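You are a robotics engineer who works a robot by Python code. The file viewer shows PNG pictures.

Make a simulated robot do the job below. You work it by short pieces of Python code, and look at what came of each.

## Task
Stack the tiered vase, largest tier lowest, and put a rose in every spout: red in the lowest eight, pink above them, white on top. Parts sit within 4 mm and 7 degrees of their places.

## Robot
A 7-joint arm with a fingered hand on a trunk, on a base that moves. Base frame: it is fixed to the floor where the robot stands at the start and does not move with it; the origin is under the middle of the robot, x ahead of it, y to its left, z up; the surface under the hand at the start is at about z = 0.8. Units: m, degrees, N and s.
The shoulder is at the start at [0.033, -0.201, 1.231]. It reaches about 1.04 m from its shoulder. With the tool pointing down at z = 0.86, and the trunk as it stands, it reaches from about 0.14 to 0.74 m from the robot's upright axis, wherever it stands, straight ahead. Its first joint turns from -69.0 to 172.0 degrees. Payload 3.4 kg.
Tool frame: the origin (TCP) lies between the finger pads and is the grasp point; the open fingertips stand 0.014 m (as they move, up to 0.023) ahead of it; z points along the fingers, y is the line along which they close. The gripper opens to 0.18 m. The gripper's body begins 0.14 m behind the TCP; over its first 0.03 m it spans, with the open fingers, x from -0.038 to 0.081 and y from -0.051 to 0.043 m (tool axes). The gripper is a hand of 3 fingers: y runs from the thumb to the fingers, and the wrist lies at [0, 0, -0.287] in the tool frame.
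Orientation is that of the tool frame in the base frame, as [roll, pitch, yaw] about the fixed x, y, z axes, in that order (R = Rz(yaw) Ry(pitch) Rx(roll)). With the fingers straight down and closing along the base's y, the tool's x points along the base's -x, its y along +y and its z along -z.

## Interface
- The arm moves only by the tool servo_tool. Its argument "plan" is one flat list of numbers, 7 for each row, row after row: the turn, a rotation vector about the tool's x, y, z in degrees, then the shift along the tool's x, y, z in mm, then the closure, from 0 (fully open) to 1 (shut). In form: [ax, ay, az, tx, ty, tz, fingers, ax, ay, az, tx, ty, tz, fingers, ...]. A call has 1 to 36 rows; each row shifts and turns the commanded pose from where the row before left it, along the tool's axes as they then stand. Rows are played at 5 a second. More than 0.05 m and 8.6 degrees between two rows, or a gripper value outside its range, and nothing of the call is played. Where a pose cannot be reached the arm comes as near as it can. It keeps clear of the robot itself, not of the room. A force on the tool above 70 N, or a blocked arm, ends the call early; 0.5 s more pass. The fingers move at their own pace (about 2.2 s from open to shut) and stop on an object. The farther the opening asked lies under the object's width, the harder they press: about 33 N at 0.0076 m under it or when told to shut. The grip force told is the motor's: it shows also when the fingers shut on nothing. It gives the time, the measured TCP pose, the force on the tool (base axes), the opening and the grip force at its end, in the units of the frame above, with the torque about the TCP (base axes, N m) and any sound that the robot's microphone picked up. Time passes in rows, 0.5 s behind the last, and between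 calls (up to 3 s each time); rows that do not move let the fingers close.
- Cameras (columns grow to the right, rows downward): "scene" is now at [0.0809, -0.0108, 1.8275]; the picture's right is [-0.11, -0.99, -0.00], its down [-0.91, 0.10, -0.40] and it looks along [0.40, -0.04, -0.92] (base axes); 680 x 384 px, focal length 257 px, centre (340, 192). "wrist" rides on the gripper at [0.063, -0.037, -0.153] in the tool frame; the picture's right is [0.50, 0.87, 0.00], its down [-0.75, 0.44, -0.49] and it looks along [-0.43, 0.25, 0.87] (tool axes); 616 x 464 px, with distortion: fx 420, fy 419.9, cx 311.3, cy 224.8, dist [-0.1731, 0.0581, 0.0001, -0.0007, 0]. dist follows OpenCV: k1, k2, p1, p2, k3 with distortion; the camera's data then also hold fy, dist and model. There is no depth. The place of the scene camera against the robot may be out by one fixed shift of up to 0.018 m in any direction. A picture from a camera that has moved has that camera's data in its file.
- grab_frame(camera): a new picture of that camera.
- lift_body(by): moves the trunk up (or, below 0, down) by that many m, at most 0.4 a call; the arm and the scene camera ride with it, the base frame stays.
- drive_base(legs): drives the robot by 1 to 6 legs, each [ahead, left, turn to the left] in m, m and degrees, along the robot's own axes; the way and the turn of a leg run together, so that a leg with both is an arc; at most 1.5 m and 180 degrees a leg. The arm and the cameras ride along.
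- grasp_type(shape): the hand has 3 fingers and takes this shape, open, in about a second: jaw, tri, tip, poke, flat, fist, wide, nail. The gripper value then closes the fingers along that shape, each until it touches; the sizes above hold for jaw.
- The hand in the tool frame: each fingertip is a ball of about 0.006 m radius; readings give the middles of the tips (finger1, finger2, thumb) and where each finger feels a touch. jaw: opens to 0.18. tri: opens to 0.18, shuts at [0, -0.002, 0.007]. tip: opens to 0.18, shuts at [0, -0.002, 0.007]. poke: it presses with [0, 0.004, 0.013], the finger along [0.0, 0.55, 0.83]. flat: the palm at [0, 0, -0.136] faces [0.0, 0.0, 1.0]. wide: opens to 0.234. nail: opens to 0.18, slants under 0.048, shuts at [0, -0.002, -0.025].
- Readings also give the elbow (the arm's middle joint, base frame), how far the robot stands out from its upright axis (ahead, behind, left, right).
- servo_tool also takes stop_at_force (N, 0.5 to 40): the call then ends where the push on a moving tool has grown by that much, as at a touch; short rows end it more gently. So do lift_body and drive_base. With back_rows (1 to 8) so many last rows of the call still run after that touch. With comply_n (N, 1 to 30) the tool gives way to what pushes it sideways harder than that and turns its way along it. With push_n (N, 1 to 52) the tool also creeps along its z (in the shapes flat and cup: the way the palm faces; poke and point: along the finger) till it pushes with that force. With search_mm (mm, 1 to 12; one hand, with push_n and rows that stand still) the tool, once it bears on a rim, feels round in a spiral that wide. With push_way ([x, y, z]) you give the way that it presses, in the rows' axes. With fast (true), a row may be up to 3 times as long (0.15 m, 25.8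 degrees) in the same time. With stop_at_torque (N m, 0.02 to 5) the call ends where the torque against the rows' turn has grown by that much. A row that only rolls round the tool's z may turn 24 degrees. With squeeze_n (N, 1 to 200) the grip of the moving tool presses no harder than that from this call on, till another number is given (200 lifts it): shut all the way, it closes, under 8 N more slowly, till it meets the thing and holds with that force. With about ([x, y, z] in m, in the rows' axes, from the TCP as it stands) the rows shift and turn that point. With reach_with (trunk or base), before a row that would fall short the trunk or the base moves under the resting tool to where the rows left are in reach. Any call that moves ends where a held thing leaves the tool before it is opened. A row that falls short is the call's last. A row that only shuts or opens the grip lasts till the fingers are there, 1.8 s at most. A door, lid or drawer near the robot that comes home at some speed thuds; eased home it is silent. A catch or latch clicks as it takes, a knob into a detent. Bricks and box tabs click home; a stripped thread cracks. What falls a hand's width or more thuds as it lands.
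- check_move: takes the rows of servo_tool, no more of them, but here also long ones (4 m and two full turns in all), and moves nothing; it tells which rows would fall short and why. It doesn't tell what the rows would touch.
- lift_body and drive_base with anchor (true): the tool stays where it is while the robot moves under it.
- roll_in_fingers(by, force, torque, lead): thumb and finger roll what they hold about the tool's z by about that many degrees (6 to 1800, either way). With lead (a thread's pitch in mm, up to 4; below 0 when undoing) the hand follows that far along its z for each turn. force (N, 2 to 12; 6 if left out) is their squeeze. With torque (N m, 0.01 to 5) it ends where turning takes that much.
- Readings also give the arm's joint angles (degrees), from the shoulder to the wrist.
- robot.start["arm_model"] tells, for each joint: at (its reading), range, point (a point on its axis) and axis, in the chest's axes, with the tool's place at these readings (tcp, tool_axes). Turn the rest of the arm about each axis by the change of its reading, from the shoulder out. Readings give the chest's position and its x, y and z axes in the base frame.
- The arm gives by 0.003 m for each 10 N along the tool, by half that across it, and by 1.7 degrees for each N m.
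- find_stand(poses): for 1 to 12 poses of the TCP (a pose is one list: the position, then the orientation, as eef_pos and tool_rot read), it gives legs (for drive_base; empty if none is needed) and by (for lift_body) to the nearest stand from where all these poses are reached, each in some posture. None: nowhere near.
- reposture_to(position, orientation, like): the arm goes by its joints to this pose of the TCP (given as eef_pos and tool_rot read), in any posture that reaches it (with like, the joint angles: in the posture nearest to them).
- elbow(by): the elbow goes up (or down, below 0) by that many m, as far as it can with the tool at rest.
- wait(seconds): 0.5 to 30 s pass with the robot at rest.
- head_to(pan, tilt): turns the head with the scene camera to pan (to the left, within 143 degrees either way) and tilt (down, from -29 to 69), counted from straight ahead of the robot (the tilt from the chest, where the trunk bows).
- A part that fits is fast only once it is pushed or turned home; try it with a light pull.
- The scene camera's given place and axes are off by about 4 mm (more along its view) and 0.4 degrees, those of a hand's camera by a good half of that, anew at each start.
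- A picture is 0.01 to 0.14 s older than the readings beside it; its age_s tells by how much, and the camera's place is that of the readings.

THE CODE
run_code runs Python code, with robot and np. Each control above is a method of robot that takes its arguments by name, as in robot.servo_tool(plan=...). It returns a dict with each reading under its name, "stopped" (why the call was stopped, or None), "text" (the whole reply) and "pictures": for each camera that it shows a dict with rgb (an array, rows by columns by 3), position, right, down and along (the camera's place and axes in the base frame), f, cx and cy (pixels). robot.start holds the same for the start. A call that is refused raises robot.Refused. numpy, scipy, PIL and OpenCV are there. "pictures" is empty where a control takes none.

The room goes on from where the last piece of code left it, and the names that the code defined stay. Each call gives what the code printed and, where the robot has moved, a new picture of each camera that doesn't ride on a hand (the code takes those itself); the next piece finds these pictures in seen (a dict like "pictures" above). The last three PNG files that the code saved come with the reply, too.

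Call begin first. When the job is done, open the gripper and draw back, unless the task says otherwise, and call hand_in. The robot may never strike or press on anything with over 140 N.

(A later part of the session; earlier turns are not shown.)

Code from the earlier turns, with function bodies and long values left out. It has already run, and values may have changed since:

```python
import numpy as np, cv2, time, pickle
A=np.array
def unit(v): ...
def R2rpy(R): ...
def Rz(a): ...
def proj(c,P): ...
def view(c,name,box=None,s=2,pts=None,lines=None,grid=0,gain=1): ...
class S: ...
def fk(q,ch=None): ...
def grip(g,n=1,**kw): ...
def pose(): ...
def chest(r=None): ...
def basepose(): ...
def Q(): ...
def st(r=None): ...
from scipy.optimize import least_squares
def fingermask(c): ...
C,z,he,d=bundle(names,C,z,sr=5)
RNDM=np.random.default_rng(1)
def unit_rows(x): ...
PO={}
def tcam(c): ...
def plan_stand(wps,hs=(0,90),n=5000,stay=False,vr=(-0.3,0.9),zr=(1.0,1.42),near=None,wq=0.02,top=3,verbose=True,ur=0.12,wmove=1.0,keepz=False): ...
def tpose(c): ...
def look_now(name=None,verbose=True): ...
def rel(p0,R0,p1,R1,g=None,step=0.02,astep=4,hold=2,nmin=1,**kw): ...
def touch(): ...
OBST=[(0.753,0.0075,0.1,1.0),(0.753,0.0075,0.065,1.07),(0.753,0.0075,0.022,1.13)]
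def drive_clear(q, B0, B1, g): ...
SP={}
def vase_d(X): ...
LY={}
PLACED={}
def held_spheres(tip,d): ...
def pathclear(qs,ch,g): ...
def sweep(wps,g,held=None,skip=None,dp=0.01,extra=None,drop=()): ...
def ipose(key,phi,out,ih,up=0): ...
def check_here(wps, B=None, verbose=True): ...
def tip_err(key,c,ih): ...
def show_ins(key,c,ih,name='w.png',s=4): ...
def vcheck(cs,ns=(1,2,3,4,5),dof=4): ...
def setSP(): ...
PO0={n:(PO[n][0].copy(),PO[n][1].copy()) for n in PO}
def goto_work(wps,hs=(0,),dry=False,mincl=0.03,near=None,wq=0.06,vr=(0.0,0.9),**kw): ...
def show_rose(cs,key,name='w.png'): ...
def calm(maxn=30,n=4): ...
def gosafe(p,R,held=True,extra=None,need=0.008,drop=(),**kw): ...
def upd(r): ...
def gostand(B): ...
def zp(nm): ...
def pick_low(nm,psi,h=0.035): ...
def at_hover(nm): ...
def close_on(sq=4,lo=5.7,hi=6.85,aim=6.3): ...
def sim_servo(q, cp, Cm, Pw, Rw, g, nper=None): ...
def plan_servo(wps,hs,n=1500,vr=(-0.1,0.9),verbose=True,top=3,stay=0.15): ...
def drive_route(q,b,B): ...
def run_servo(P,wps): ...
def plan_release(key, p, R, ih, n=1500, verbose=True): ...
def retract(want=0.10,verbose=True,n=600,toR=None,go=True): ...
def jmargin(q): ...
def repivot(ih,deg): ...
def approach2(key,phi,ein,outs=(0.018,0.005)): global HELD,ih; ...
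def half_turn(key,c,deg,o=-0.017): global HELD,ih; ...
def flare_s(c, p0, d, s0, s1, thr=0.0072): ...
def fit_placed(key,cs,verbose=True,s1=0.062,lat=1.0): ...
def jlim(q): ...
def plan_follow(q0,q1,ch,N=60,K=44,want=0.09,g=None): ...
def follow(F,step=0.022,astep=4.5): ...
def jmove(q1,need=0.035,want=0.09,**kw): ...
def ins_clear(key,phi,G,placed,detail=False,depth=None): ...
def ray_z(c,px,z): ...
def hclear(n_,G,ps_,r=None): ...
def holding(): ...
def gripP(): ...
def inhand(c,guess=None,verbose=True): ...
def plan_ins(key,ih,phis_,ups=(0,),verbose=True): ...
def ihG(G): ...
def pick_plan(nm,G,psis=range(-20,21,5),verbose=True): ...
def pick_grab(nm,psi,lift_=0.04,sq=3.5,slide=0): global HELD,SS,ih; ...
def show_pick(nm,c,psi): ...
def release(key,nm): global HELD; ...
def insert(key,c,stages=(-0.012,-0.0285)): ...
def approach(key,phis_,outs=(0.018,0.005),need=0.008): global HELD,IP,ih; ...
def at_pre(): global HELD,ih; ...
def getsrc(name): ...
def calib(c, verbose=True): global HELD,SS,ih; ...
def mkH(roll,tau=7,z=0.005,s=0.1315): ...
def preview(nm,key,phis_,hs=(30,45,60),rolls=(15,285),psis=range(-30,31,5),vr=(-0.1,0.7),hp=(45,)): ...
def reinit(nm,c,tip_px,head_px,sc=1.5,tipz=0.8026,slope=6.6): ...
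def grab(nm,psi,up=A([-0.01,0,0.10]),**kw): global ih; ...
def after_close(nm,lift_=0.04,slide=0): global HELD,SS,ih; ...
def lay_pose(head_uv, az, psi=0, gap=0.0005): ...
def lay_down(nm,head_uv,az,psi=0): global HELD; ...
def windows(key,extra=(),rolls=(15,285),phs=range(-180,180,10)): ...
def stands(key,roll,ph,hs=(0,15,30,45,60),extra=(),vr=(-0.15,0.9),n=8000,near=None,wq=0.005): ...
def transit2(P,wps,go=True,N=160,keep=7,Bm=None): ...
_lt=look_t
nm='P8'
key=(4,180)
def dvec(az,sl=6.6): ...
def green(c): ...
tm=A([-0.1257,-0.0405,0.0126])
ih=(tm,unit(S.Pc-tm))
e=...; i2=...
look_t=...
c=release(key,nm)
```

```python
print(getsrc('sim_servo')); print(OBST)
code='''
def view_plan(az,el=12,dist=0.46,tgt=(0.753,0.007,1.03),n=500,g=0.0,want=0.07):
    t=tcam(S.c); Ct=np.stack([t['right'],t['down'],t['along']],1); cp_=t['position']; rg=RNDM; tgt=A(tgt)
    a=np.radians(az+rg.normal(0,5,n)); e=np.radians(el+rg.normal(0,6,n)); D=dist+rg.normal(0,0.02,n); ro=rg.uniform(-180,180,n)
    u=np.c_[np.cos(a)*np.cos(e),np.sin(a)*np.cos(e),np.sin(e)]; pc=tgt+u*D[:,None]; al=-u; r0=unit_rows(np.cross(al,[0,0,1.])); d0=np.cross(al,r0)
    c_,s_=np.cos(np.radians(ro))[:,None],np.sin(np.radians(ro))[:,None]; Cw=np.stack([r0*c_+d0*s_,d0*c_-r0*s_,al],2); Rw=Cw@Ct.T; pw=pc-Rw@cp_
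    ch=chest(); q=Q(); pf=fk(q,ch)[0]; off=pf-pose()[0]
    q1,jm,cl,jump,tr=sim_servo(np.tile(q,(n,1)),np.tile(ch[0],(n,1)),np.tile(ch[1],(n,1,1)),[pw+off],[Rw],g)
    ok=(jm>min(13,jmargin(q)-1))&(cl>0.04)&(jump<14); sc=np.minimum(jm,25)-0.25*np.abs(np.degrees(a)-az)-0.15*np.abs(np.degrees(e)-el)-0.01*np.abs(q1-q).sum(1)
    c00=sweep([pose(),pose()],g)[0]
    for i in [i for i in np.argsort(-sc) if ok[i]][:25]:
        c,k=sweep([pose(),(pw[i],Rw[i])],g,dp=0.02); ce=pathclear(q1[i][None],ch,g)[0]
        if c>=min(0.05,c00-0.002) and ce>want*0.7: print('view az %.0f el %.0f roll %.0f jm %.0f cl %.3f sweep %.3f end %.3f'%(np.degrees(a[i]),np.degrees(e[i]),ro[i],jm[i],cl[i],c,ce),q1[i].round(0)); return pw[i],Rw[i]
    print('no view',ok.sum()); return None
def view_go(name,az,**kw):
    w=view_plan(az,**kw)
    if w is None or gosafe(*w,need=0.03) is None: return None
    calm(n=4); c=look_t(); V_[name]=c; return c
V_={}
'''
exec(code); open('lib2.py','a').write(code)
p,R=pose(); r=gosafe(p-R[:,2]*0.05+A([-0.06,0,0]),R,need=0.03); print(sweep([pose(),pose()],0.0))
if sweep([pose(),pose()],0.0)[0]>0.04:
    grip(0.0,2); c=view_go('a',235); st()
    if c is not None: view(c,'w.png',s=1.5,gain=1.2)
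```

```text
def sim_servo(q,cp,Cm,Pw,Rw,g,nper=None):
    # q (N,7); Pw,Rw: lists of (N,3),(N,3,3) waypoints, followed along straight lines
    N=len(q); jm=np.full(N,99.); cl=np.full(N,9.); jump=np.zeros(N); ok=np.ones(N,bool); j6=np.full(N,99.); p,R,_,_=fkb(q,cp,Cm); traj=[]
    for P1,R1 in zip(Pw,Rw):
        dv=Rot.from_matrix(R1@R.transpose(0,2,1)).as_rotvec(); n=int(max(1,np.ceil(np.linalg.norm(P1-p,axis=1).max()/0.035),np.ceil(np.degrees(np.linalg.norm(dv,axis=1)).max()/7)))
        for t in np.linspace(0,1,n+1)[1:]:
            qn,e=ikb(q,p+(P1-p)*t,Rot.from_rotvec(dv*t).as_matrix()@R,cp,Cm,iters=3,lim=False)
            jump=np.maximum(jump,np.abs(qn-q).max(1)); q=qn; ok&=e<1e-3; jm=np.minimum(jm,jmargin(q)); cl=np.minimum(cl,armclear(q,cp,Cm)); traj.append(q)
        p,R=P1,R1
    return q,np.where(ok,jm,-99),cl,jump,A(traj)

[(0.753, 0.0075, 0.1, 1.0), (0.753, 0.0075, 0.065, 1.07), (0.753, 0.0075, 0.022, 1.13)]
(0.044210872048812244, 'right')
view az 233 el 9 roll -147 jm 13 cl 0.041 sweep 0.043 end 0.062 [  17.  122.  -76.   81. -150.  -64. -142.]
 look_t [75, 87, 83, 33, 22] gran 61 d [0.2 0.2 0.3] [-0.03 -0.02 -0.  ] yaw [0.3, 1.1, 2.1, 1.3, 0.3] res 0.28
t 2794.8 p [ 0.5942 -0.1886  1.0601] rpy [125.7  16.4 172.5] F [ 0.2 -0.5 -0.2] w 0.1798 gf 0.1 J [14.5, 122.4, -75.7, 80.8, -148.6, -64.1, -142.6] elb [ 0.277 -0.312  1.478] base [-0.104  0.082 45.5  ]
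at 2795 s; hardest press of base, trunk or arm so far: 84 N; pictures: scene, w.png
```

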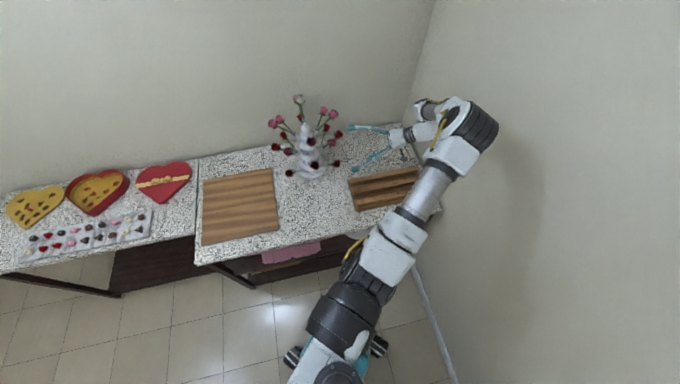

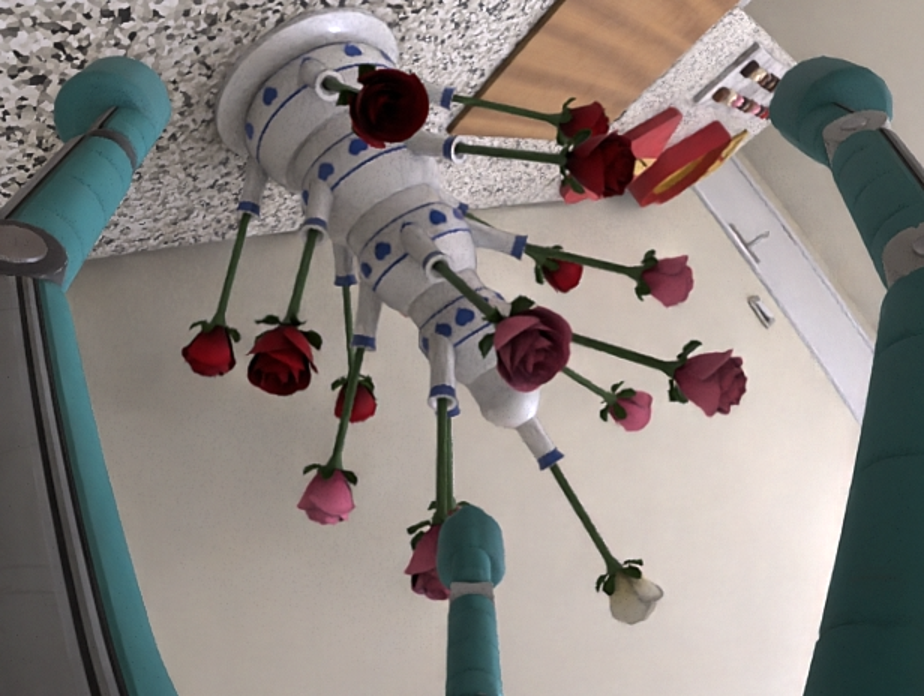

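```python
c=view_go('b',255,el=28,dist=0.46); st()
if c is not None: view(c,'w0.png',s=1.5,gain=1.2)
retract(); print(drive_clear(Q(),basepose(),[-0.16,0.33,45.5],0.0))
if gostand([-0.16,0.33,basepose()[2]]):
    c=view_go('c',208,el=15); st()
    if c is not None: view(c,'w1.png',s=1.5,gain=1.2)
```

```text
no view 2
t 2794.8 p [ 0.5942 -0.1886  1.0601] rpy [125.7  16.4 172.5] F [ 0.2 -0.5 -0.2] w 0.1798 gf 0.1 J [14.5, 122.4, -75.7, 80.8, -148.6, -64.1, -142.6] elb [ 0.277 -0.312  1.478] base [-0.104  0.082 45.5  ] 
retract [-0.14  0.16  0.09] [33.  7. 17.] sweep 0.058 end 0.101 drive 0.130 [  25.  121.  -77.   98. -142.  -82. -146.]
0.10300912503122436
view az 207 el 14 roll -114 jm 23 cl 0.130 sweep 0.055 end 0.082 [  21.  120. -107.   65. -125.  -87. -114.]
 look_t [70, 53, 91, 64, 24] gran 130 d [0.5 0.2 0.2] [0.   0.01 0.  ] yaw [-0.4, 1.5, 1.3, 2.1, 0.3] res 0.25
t 2812.7 p [ 0.4991 -0.106   1.0942] rpy [114.7 -14.7 140. ] F [-0.3 -0.1  1.6] w 0.1798 gf 0.0 J [21.5, 119.5, -107.5, 64.7, -125.1, -87.4, -114.0] elb [ 0.2   -0.096  1.453] base [-0.161  0.329 45.1  ]
at 2813 s; hardest press of base, trunk or arm so far: 84 N; pictures: scene, w1.png
```

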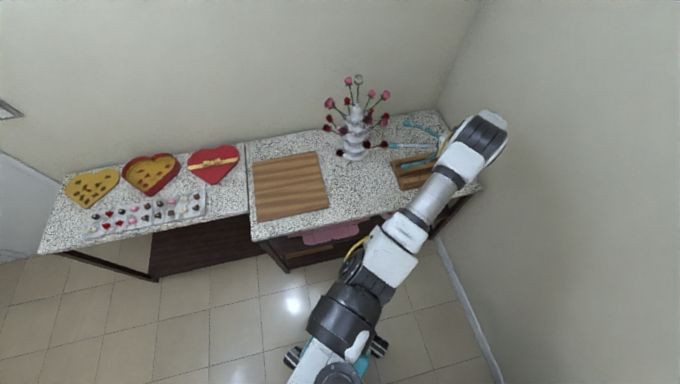

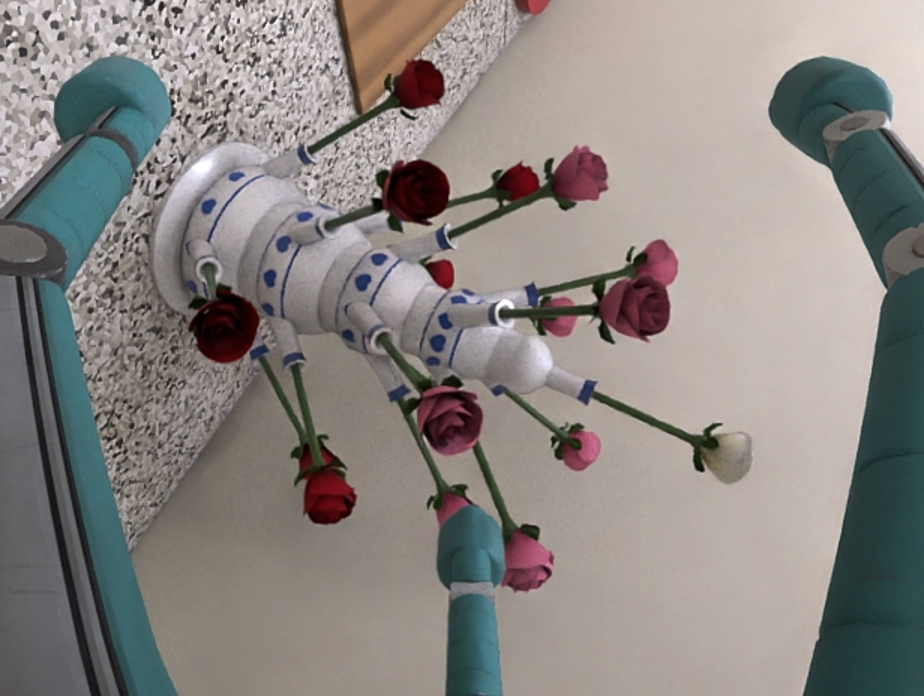

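```python
def view_pose(az,el,ro,dist=0.47,tgt=(0.753,0.007,1.03)):
    t=tcam(S.c); Ct=np.stack([t['right'],t['down'],t['along']],1); a,e=np.radians([az,el]); u=A([np.cos(a)*np.cos(e),np.sin(a)*np.cos(e),np.sin(e)]); al=-u; r0=unit(np.cross(al,[0,0,1.])); d0=np.cross(al,r0)
    c_,s_=np.cos(np.radians(ro)),np.sin(np.radians(ro)); Rw=np.stack([r0*c_+d0*s_,d0*c_-r0*s_,al],1)@Ct.T
    return A(tgt)+u*dist-Rw@t['position'],Rw
for ro in (-135,-90,-45,0,45,90):
    w=[view_pose(172,15,ro),view_pose(155,15,ro),view_pose(135,15,ro)]
    print(ro,round(sweep(w,0.0)[0],3),end=' '); P_=plan_stand(w,hs=(0,15,30,45),keepz=True,near=Q(),top=1,wq=0.02,vr=(0.3,0.85),n=6000,ur=0.2)
    if P_ is None: print()
```

```text
-135 0.08 B [-0.14   0.637 15.     1.303] q0 [   7.  126.  -56.   89. -141.  -33. -110.] q1 [  30.   92.  -29.  114. -139.   64. -114.] jm 12 cl 0.125 jump 16 sc 26.5
-90 0.101 B [-0.125  0.718 30.     1.303] q0 [  18.  113. -113.   59.  -99.  -85.  -89.] q1 [  17.  125.  -85.  117.  -40.  -57. -153.] jm 19 cl 0.126 jump 14 sc 37.6
-45 0.093 B [-0.075  0.752 15.     1.303] q0 [  41.  106. -105.   62. -105.  -77.  -60.] q1 [  53.  100. -103.  112.  -45.  -74. -140.] jm 32 cl 0.139 jump 13 sc 48.6
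0 0.094 B [-0.047  0.785  0.     1.303] q0 [ -5.  97. -51.  72. -87. -68. -40.] q1 [  15.   64.  -43.  100.  -51.  -80. -126.] jm 35 cl 0.129 jump 14 sc 45.4
45 0.095 B [-0.108  0.744  0.     1.303] q0 [-20.  97. -28.  93. -51. -60. -37.] q1 [  30.   35.  -35.   83.  -53.  -89. -108.] jm 26 cl 0.100 jump 22 sc 29.5
90 0.089 B [-0.055  0.824 30.     1.303] q0 [   4.  125. -109.  100.  -39.  -63.   48.] q1 [ -4. 118. -53. 121.  36. -93.  -1.] jm 18 cl 0.125 jump 12 sc 31.4
at 2813 s; hardest press of base, trunk or arm so far: 84 N; pictures: none, as the robot has not moved
```

```python
w=[view_pose(175,15,-45),view_pose(155,15,-45),view_pose(135,15,-45)]
retract()
r=goto_work(w,hs=(15,),near=A([30,106,-100,62,-105,-77,-60]),vr=(0.6,0.82),wq=0.03); st()
if r is not None:
    b=basepose(); upd(robot.head_to(pan=float(np.degrees(np.arctan2(-0.05-b[1],0.7-b[0]))-b[2]),tilt=55))
    for i,(p,R) in enumerate(w):
        if i and gosafe(p,R,need=0.04) is None: break
        calm(n=4); V_['l%d'%i]=look_t(); view(V_['l%d'%i],'w%d.png'%i,s=1.5,gain=1.2)
    st()
```

```text
retract [-0.04 -0.01 -0.02] [-0. -0.  0.] sweep 0.078 end 0.117 drive 0.133 [  25.  120. -116.   67. -124.  -90. -119.]
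B [-0.068  0.748 15.     1.303] q [  46.  104. -109.   56. -109.  -80.  -55.] [  59.  100. -109.  113.  -46.  -75. -141.] jm 31 cl 0.138
transit via [-0.18  0.55 15.  ] [-0.04 -0.03  0.04  0.  ] [  45.  109. -110.   54. -110.  -84.  -50.] clearance 0.133 turn first drive 0.082
 follow: cl 0.133 jm 24 dev 7 jump 2 [  38.  108. -108.   54. -105.  -87.  -51.]
from here: jm 28 cl 0.139 jump 12 [  50.  100. -101.  114.  -46.  -76. -140.]
t 2845.3 p [0.4653 0.0403 1.1167] rpy [ 64.2 -75.3 130.9] F [0.6 0.2 0.8] w 0.1798 gf 0.1 J [37.3, 105.3, -105.1, 59.0, -104.8, -82.7, -57.3] elb [0.061 0.178 1.357] base [-0.06   0.749 14.8  ] 
 look_t [55, 87, 78, 108, 8] gran 147 d [ 0.3 -0.1  0.4] [ 0.01  0.01 -0.01] yaw [0.1, 0.8, 1.9, 1.4, 0.3] res 0.22
 look_t [75, 61, 85, 68, 24] gran 152 d [ 0.3 -0.2  0.2] [-0.01  0.   -0.01] yaw [0.6, 0.9, 2.1, 1.3, 0.3] res 0.22
 look_t [81, 81, 84, 77, 26] gran 153 d [ 0.5 -0.4  0. ] [0.   0.01 0.  ] yaw [0.1, 1.2, 1.6, 2.0, 0.3] res 0.22
t 2855.7 p [0.5549 0.216  1.1165] rpy [ 64.2 -74.7  90.5] F [-0.3 -0.3  0.2] w 0.1798 gf 0.1 J [47.4, 100.5, -98.8, 115.3, -45.7, -77.6, -140.3] elb [0.078 0.178 1.326] base [-0.06   0.749 14.8  ]
at 2856 s; hardest press of base, trunk or arm so far: 84 N; pictures: scene, w0.png, w1.png, w2.png
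```

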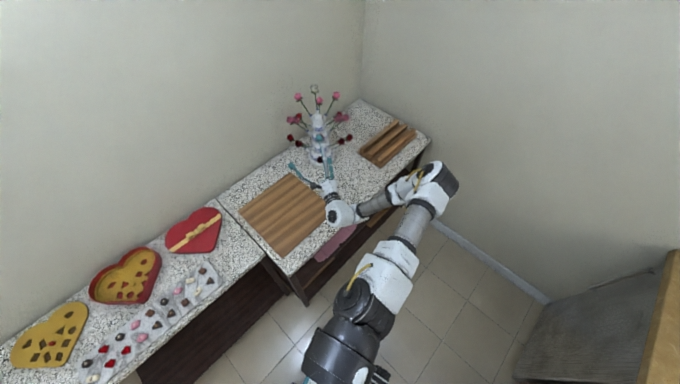

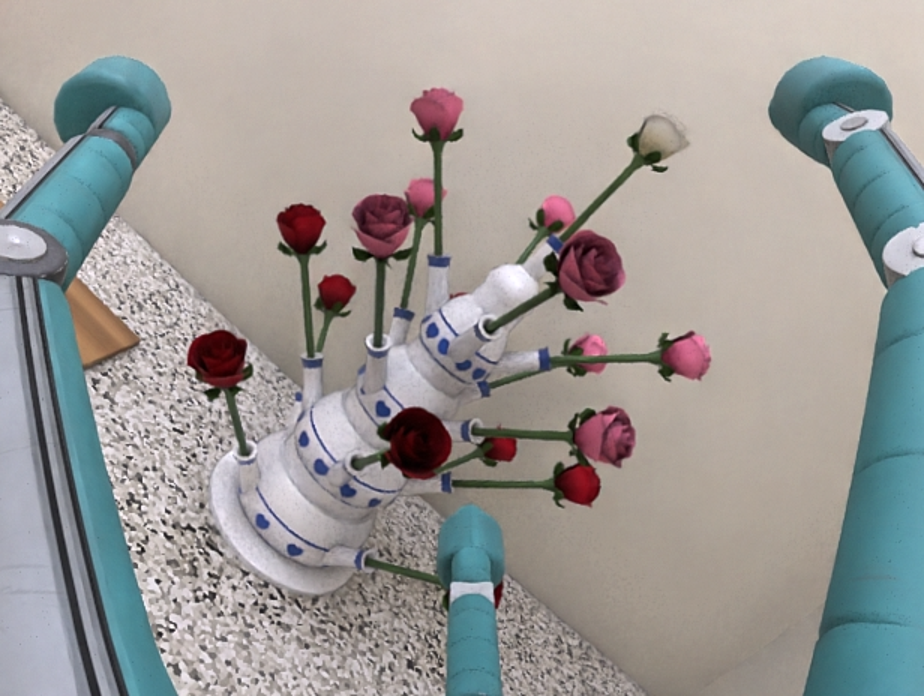

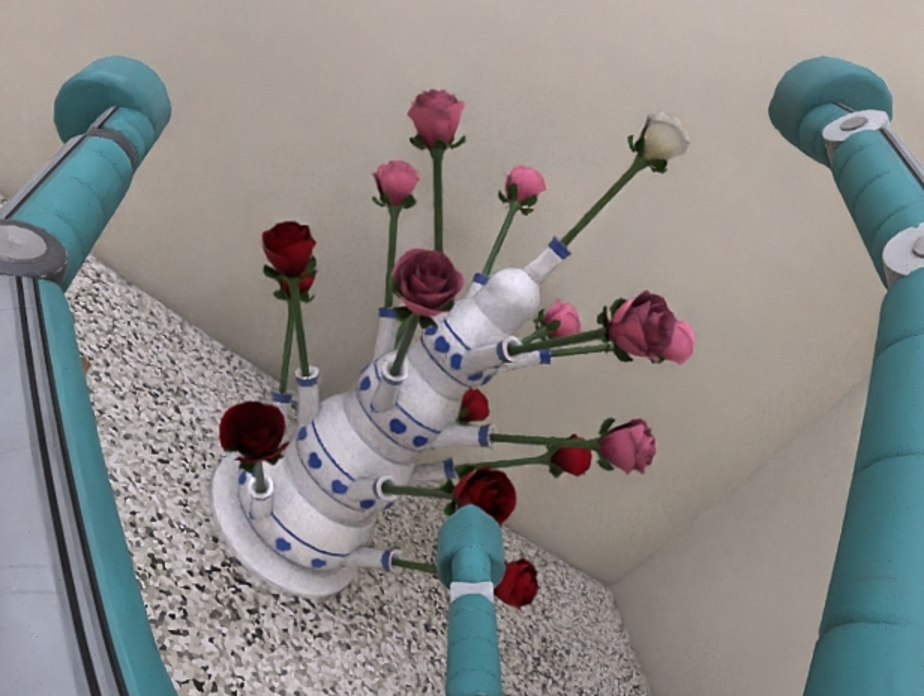

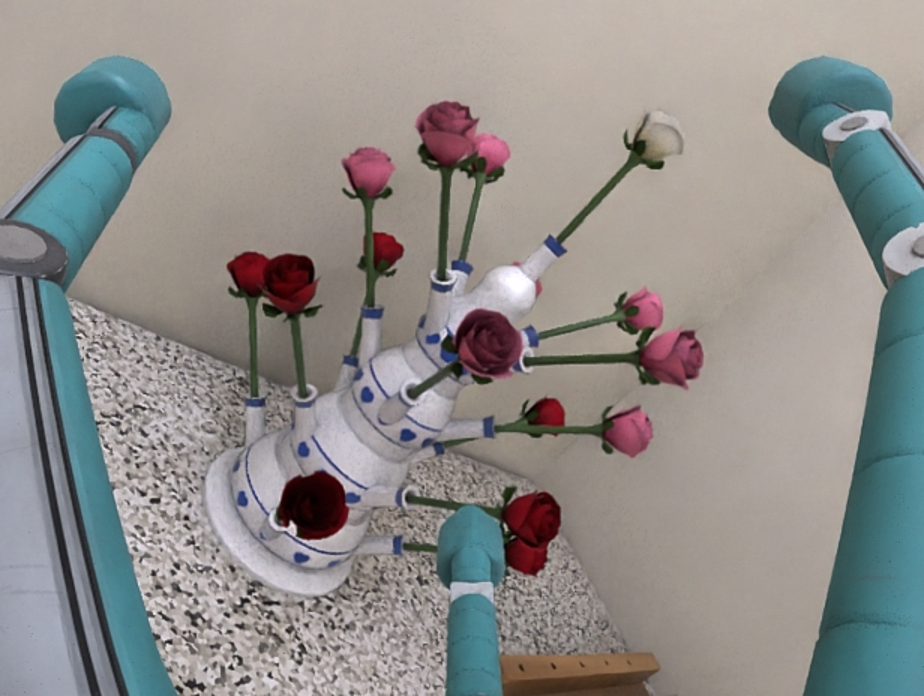

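```python
cs=[V_[k] for k in ('a','c','l0','l1','l2')]
print(getsrc('fit')[:1500])
o=vcheck(cs,dof=6)
for n in o:
    p_,R_=o[n][0],o[n][1]; print(n,(np.asarray(p_)*1000).round(1),R2rpy(R_).round(1),'nominal',(PO0[n][0]*1000).round(1),R2rpy(PO0[n][1]).round(1))
```

```text
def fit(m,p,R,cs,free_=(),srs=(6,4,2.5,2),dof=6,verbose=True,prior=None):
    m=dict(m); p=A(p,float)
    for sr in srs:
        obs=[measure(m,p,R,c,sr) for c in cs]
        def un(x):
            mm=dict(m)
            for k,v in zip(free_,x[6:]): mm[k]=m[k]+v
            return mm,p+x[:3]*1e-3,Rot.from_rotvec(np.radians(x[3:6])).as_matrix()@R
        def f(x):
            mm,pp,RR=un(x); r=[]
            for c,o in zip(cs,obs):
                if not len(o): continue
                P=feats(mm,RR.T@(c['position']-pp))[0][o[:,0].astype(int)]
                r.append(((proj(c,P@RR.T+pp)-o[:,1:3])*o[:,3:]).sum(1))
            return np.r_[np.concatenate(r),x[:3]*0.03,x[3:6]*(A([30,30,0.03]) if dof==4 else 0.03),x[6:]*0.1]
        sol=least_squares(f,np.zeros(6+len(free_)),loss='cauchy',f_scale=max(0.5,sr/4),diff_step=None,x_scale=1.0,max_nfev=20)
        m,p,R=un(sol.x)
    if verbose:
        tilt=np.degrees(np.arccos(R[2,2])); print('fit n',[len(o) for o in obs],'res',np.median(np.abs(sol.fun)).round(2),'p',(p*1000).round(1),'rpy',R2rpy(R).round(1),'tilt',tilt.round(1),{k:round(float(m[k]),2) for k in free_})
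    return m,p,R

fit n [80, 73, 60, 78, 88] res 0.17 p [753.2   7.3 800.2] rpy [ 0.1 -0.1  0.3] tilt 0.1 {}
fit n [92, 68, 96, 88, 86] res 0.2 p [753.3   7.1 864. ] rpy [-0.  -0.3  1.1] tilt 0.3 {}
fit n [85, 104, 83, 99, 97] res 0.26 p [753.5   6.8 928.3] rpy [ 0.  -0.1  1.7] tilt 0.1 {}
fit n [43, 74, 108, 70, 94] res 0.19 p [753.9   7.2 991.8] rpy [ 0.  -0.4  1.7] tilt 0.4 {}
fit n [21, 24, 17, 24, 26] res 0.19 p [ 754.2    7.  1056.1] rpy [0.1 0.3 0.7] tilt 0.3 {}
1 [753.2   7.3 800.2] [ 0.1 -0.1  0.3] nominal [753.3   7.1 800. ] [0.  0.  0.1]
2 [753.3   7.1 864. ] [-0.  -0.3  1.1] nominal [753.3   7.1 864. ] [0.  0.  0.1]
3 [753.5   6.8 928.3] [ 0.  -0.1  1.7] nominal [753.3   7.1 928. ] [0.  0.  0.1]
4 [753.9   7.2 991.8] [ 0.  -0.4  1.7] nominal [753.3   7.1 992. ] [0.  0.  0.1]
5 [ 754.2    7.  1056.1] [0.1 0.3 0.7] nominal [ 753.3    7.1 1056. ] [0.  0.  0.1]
at 2856 s; hardest press of base, trunk or arm so far: 84 N; pictures: none, as the robot has not moved
```

```python
for n in o: PO[n]=(np.asarray(o[n][0]),o[n][1])
setSP(); GK=3
import cv2
from scipy import ndimage as ndi
def headpred(key,s=0.100):
    mo,dd=SP[key]
    if key[0]==5: return mo+dd*s
    a=unit(np.cross([0,0,1.],dd)); b=np.cross(a,dd); return mo+b*0.0008+unit(dd+np.tan(np.radians(3))*b)*s
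H={k:headpred(k) for k in PLACED}
def hmask(c,key):
    im=c['rgb'].astype(float); R_,G_,B_=im[...,0],im[...,1],im[...,2]
    if key[0]<=2: return (R_>1.9*G_+3)&(R_>1.5*B_)|((R_+G_+B_<60)&(R_>G_+3))
    if key[0]<=4: return (R_>1.28*G_+4)&(B_>G_+1)
allc=cs+[C[k] for k in C if k.startswith('after') and False]
out={}
for key in sorted(PLACED):
    mo,dd=SP[key]; obs=[]
    if key[0]<5:
      for c in cs:
        uv=proj(c,H[key])[0]; dist=np.linalg.norm(H[key]-c['position']); rp=0.0185*420/dist; fm=fingermask(c) if False else None
        # skip heads that overlap another head of a like colour or are hidden
        bad=False
        for k2 in PLACED:
            if k2==key: continue
            d2=np.linalg.norm(H[k2]-c['position']); near_=np.linalg.norm(proj(c,H[k2])[0]-uv)<(rp+0.0185*420/d2)*1.05
            if near_ and (d2<dist or (k2[0]<=2)==(key[0]<=2)): bad=True
        ray_=H[key]+unit(c['position']-H[key])*np.arange(0.03,0.3,0.004)[:,None]
        if vase_d(ray_).min()<0.018: bad=True
        if bad: continue
        yy,xx=np.mgrid[:464,:616]; roi=np.hypot(xx-uv[0],yy-uv[1])<rp*1.7; im=c['rgb'].astype(int)
        if ((im[...,1]-im[...,0]>25)&(im[...,2]-im[...,0]>25)&(np.hypot(xx-uv[0],yy-uv[1])<rp*1.15)).sum()>6: continue
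        m=ndi.binary_fill_holes(ndi.binary_closing(hmask(c,key)&roi,iterations=1)); lab,n=ndi.label(m)
        if not n: continue
        m=lab==(np.argmax(ndi.sum(m,lab,range(1,n+1)))+1)
        if m.sum()<0.55*np.pi*rp**2: continue
        hull=cv2.convexHull(np.argwhere(m)[:,::-1].astype(np.float32)); mm=cv2.moments(hull); obs.append((c,A([mm['m10']/mm['m00'],mm['m01']/mm['m00']])))
    cv=[c for c in cs if abs(unit(c['position']-H[key])@dd)<0.85]
    fp=fit_placed(key,cv,verbose=False,lat=3.0); txt=''
    if fp is not None: txt='stem lean %.1f flare %s'%(np.degrees(np.arccos(fp[1]@dd)),[round(v*1000) for v in fp[2] if v is not None])
    if len(obs)>=2:
        sol=least_squares(lambda x:np.concatenate([proj(c,x*1e-3)[0]-u for c,u in obs]),H[key]*1000); X=sol.x*1e-3; e=X-mo
        txt+=' | head: views %d along %.1f mm lean %.1f res %.1f'%(len(obs),e@dd*1000,np.degrees(np.arccos(unit(e)@dd)),np.abs(sol.fun).max())
    print(key,PLACED[key],txt)
```

```text
(1, 45) R2 stem lean 4.7 flare [77, 58, 76]
(1, 135) R7 stem lean 3.5 flare [77, 66] | head: views 4 along 101.8 mm lean 4.7 res 1.3
(1, 225) R6 stem lean 3.5 flare [] | head: views 2 along 104.3 mm lean 4.4 res 0.3
(1, 315) R1 stem lean 4.1 flare [76, 72, 77]
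(2, 0) R4 stem lean 3.2 flare [87, 68]
(2, 90) R3 stem lean 4.5 flare [76, 76, 74] | head: views 3 along 100.8 mm lean 5.0 res 2.0
(2, 180) R8 stem lean 3.8 flare [74, 61, 63, 74] | head: views 2 along 104.0 mm lean 5.0 res 0.1
(2, 270) R5 stem lean 3.7 flare [73, 75, 76, 64] | head: views 3 along 101.1 mm lean 4.8 res 2.4
(3, 45) P3 stem lean 4.8 flare [73, 78, 77, 76] | head: views 2 along 100.1 mm lean 5.9 res 0.2
(3, 135) P1 stem lean 4.5 flare [78, 77, 59] | head: views 4 along 101.7 mm lean 5.1 res 1.4
(3, 225) P7 stem lean 4.2 flare [58, 75, 76, 75] | head: views 4 along 100.8 mm lean 4.6 res 1.3
(3, 315) P5 stem lean 4.3 flare [77, 76, 66]
(4, 0) P2 stem lean 4.4 flare [73, 75, 76, 74] | head: views 2 along 104.6 mm lean 5.1 res 0.0
(4, 90) P4 stem lean 4.6 flare [76, 78, 77, 76, 76] | head: views 3 along 101.1 mm lean 3.8 res 1.8
(4, 180) P8 stem lean 4.0 flare [78, 69, 73, 76] | head: views 2 along 100.9 mm lean 4.4 res 0.1
(4, 270) P6 stem lean 3.6 flare [76, 75, 75] | head: views 2 along 101.8 mm lean 4.6 res 0.2
(5, 0) W stem lean 2.7 flare [77, 77, 76, 76, 76]
at 2856 s; hardest press of base, trunk or arm so far: 84 N; pictures: none, as the robot has not moved
```

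```python
from PIL import Image,ImageDraw
def crop(c,key,s=5,half=42):
    mo,dd=SP[key]; h=headpred(key,0.1012); D=unit(h-mo); uv=proj(c,mo+D*0.088)[0]; x0,y0=int(uv[0]-half),int(uv[1]-half)
    im=Image.fromarray(np.clip(c['rgb']*1.35,0,255).astype(np.uint8)).crop((x0,y0,x0+2*half,y0+2*half)).resize((2*half*s,2*half*s),Image.BICUBIC); d=ImageDraw.Draw(im)
    f=lambda P:(proj(c,P)[0]+0.5-[x0,y0])*s; u=f(h); r=0.0175*420/np.linalg.norm(h-c['position'])*s; d.ellipse([u[0]-r,u[1]-r,u[0]+r,u[1]+r],outline=(0,255,255))
    u=f(mo+D*0.076); d.ellipse([u[0]-4,u[1]-4,u[0]+4,u[1]+4],outline=(255,255,0)); d.text((4,4),str(key),fill=(0,0,255)); return im
ims=[crop(V_['a'],(2,0)),crop(V_['l2'],(2,0)),crop(C['after2_0'],(2,0),s=3,half=70) if 'after2_0' in C else crop(V_['c'],(2,0)),crop(V_['l2'],(1,45)),crop(V_['a'],(1,315)),crop(V_['a'],(3,315))]
W_=Image.new('RGB',(420*3,840))
for i,im in enumerate(ims): W_.paste(im,((i%3)*420,(i//3)*420))
W_.save('m.png')
if 'after2_0' in C: fit_placed((2,0),[C['after2_0']])
fit_placed((1,225),[V_['l0'],V_['l1']]); fit_placed((1,225),[C['after1_225']])
```

```text
(2, 0) n [23] off [0.2 0.6] side 0.1 sag 1.1 flare [None]
(1, 225) n [27, 15] off [-1.  1.] side -0.3 sag 3.1 flare [None, None]
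(1, 225) n [27] off [-0.1  0.4] side -0.0 sag 2.7 flare [np.float64(74.0)]
at 2856 s; hardest press of base, trunk or arm so far: 84 N; pictures: m.png
```

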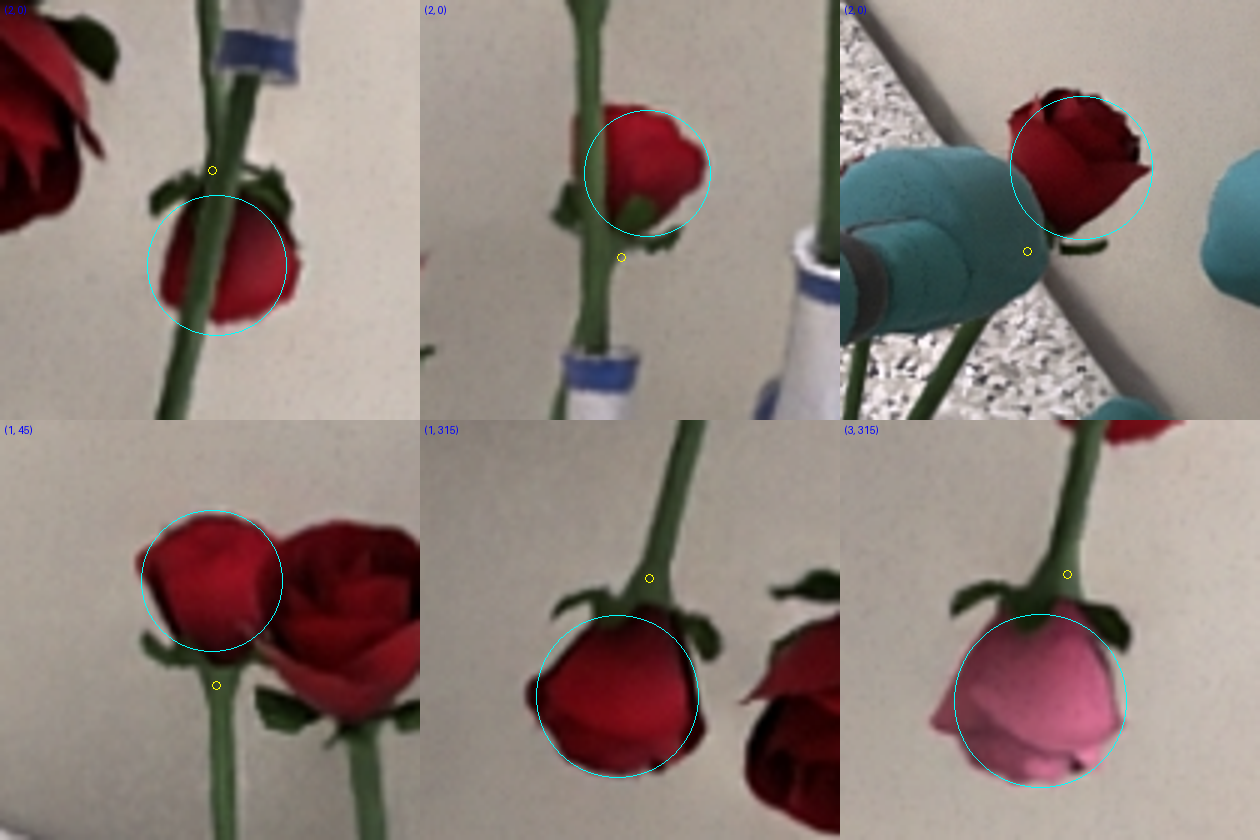

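```python
p,R=pose(); w=view_pose(160,18,-45,dist=0.60); check_here([w])
r=gosafe(*w,need=0.05); calm(); st()
b=basepose(); ok=gostand([-0.17,b[1],b[2]]); upd(robot.wait(seconds=3)); st()
print('clear',sweep([pose(),pose()],0.0),pathclear(Q()[None],chest(),0.0),S.r['gripper_width'])
c=look_now(verbose=False); view(c,'w.png',s=1.5,gain=1.2)
```

```text
from here: jm 15 cl 0.122 jump 9 [  39.  132. -107.  109.  -95.  -69.  -86.]
goto error [-0.0005 -0.0021  0.0034] 0.32913131863227907
t 2861.0 p [0.373  0.1519 1.1766] rpy [ 75.1 -77.3 105.6] F [ 0.7  0.2 -0.6] w 0.1798 gf 0.0 J [38.3, 132.2, -106.9, 108.6, -95.3, -69.5, -84.7] elb [-0.056  0.222  1.487] base [-0.06   0.749 14.8  ] 
t 2868.8 p [0.2621 0.1522 1.1778] rpy [ 75.2 -77.3 105.5] F [ 0.2 -0.2 -0.4] w 0.1798 gf 0.0 J [38.3, 132.3, -106.9, 108.6, -95.3, -69.5, -84.7] elb [-0.168  0.22   1.485] base [-0.17   0.745 14.6  ] 
clear (0.33471569133710516, (2, 180)) [0.1218] 0.1798
at 2869 s; hardest press of base, trunk or arm so far: 84 N; pictures: scene, w.png
```

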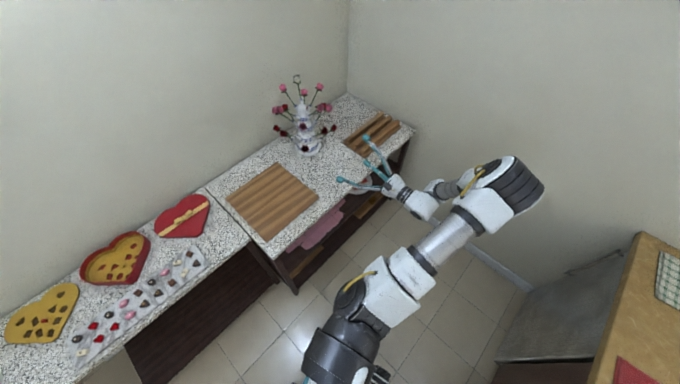

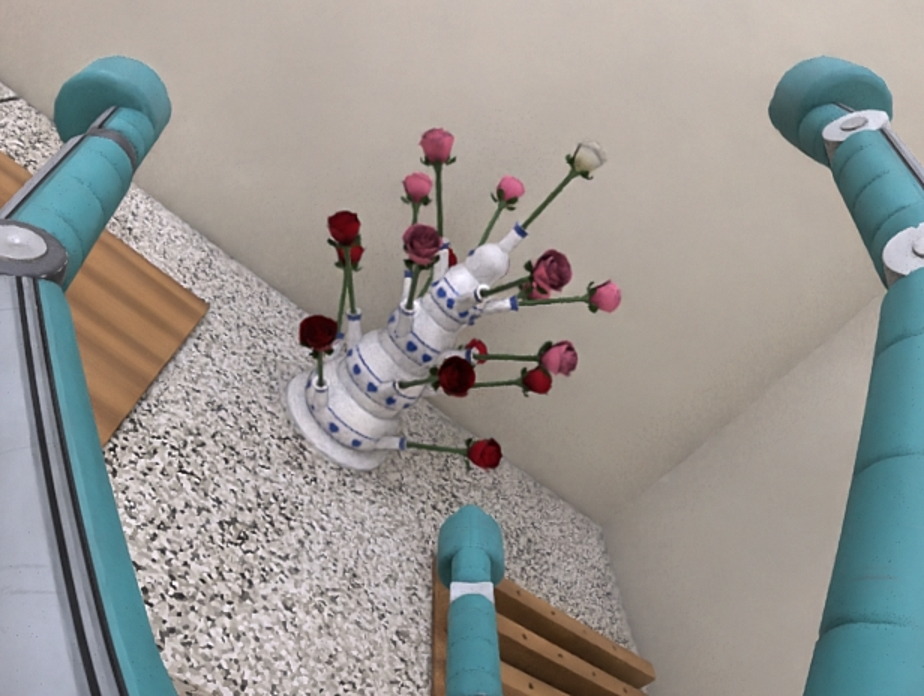

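Request:
hand_in()

```text
Handed in.
```

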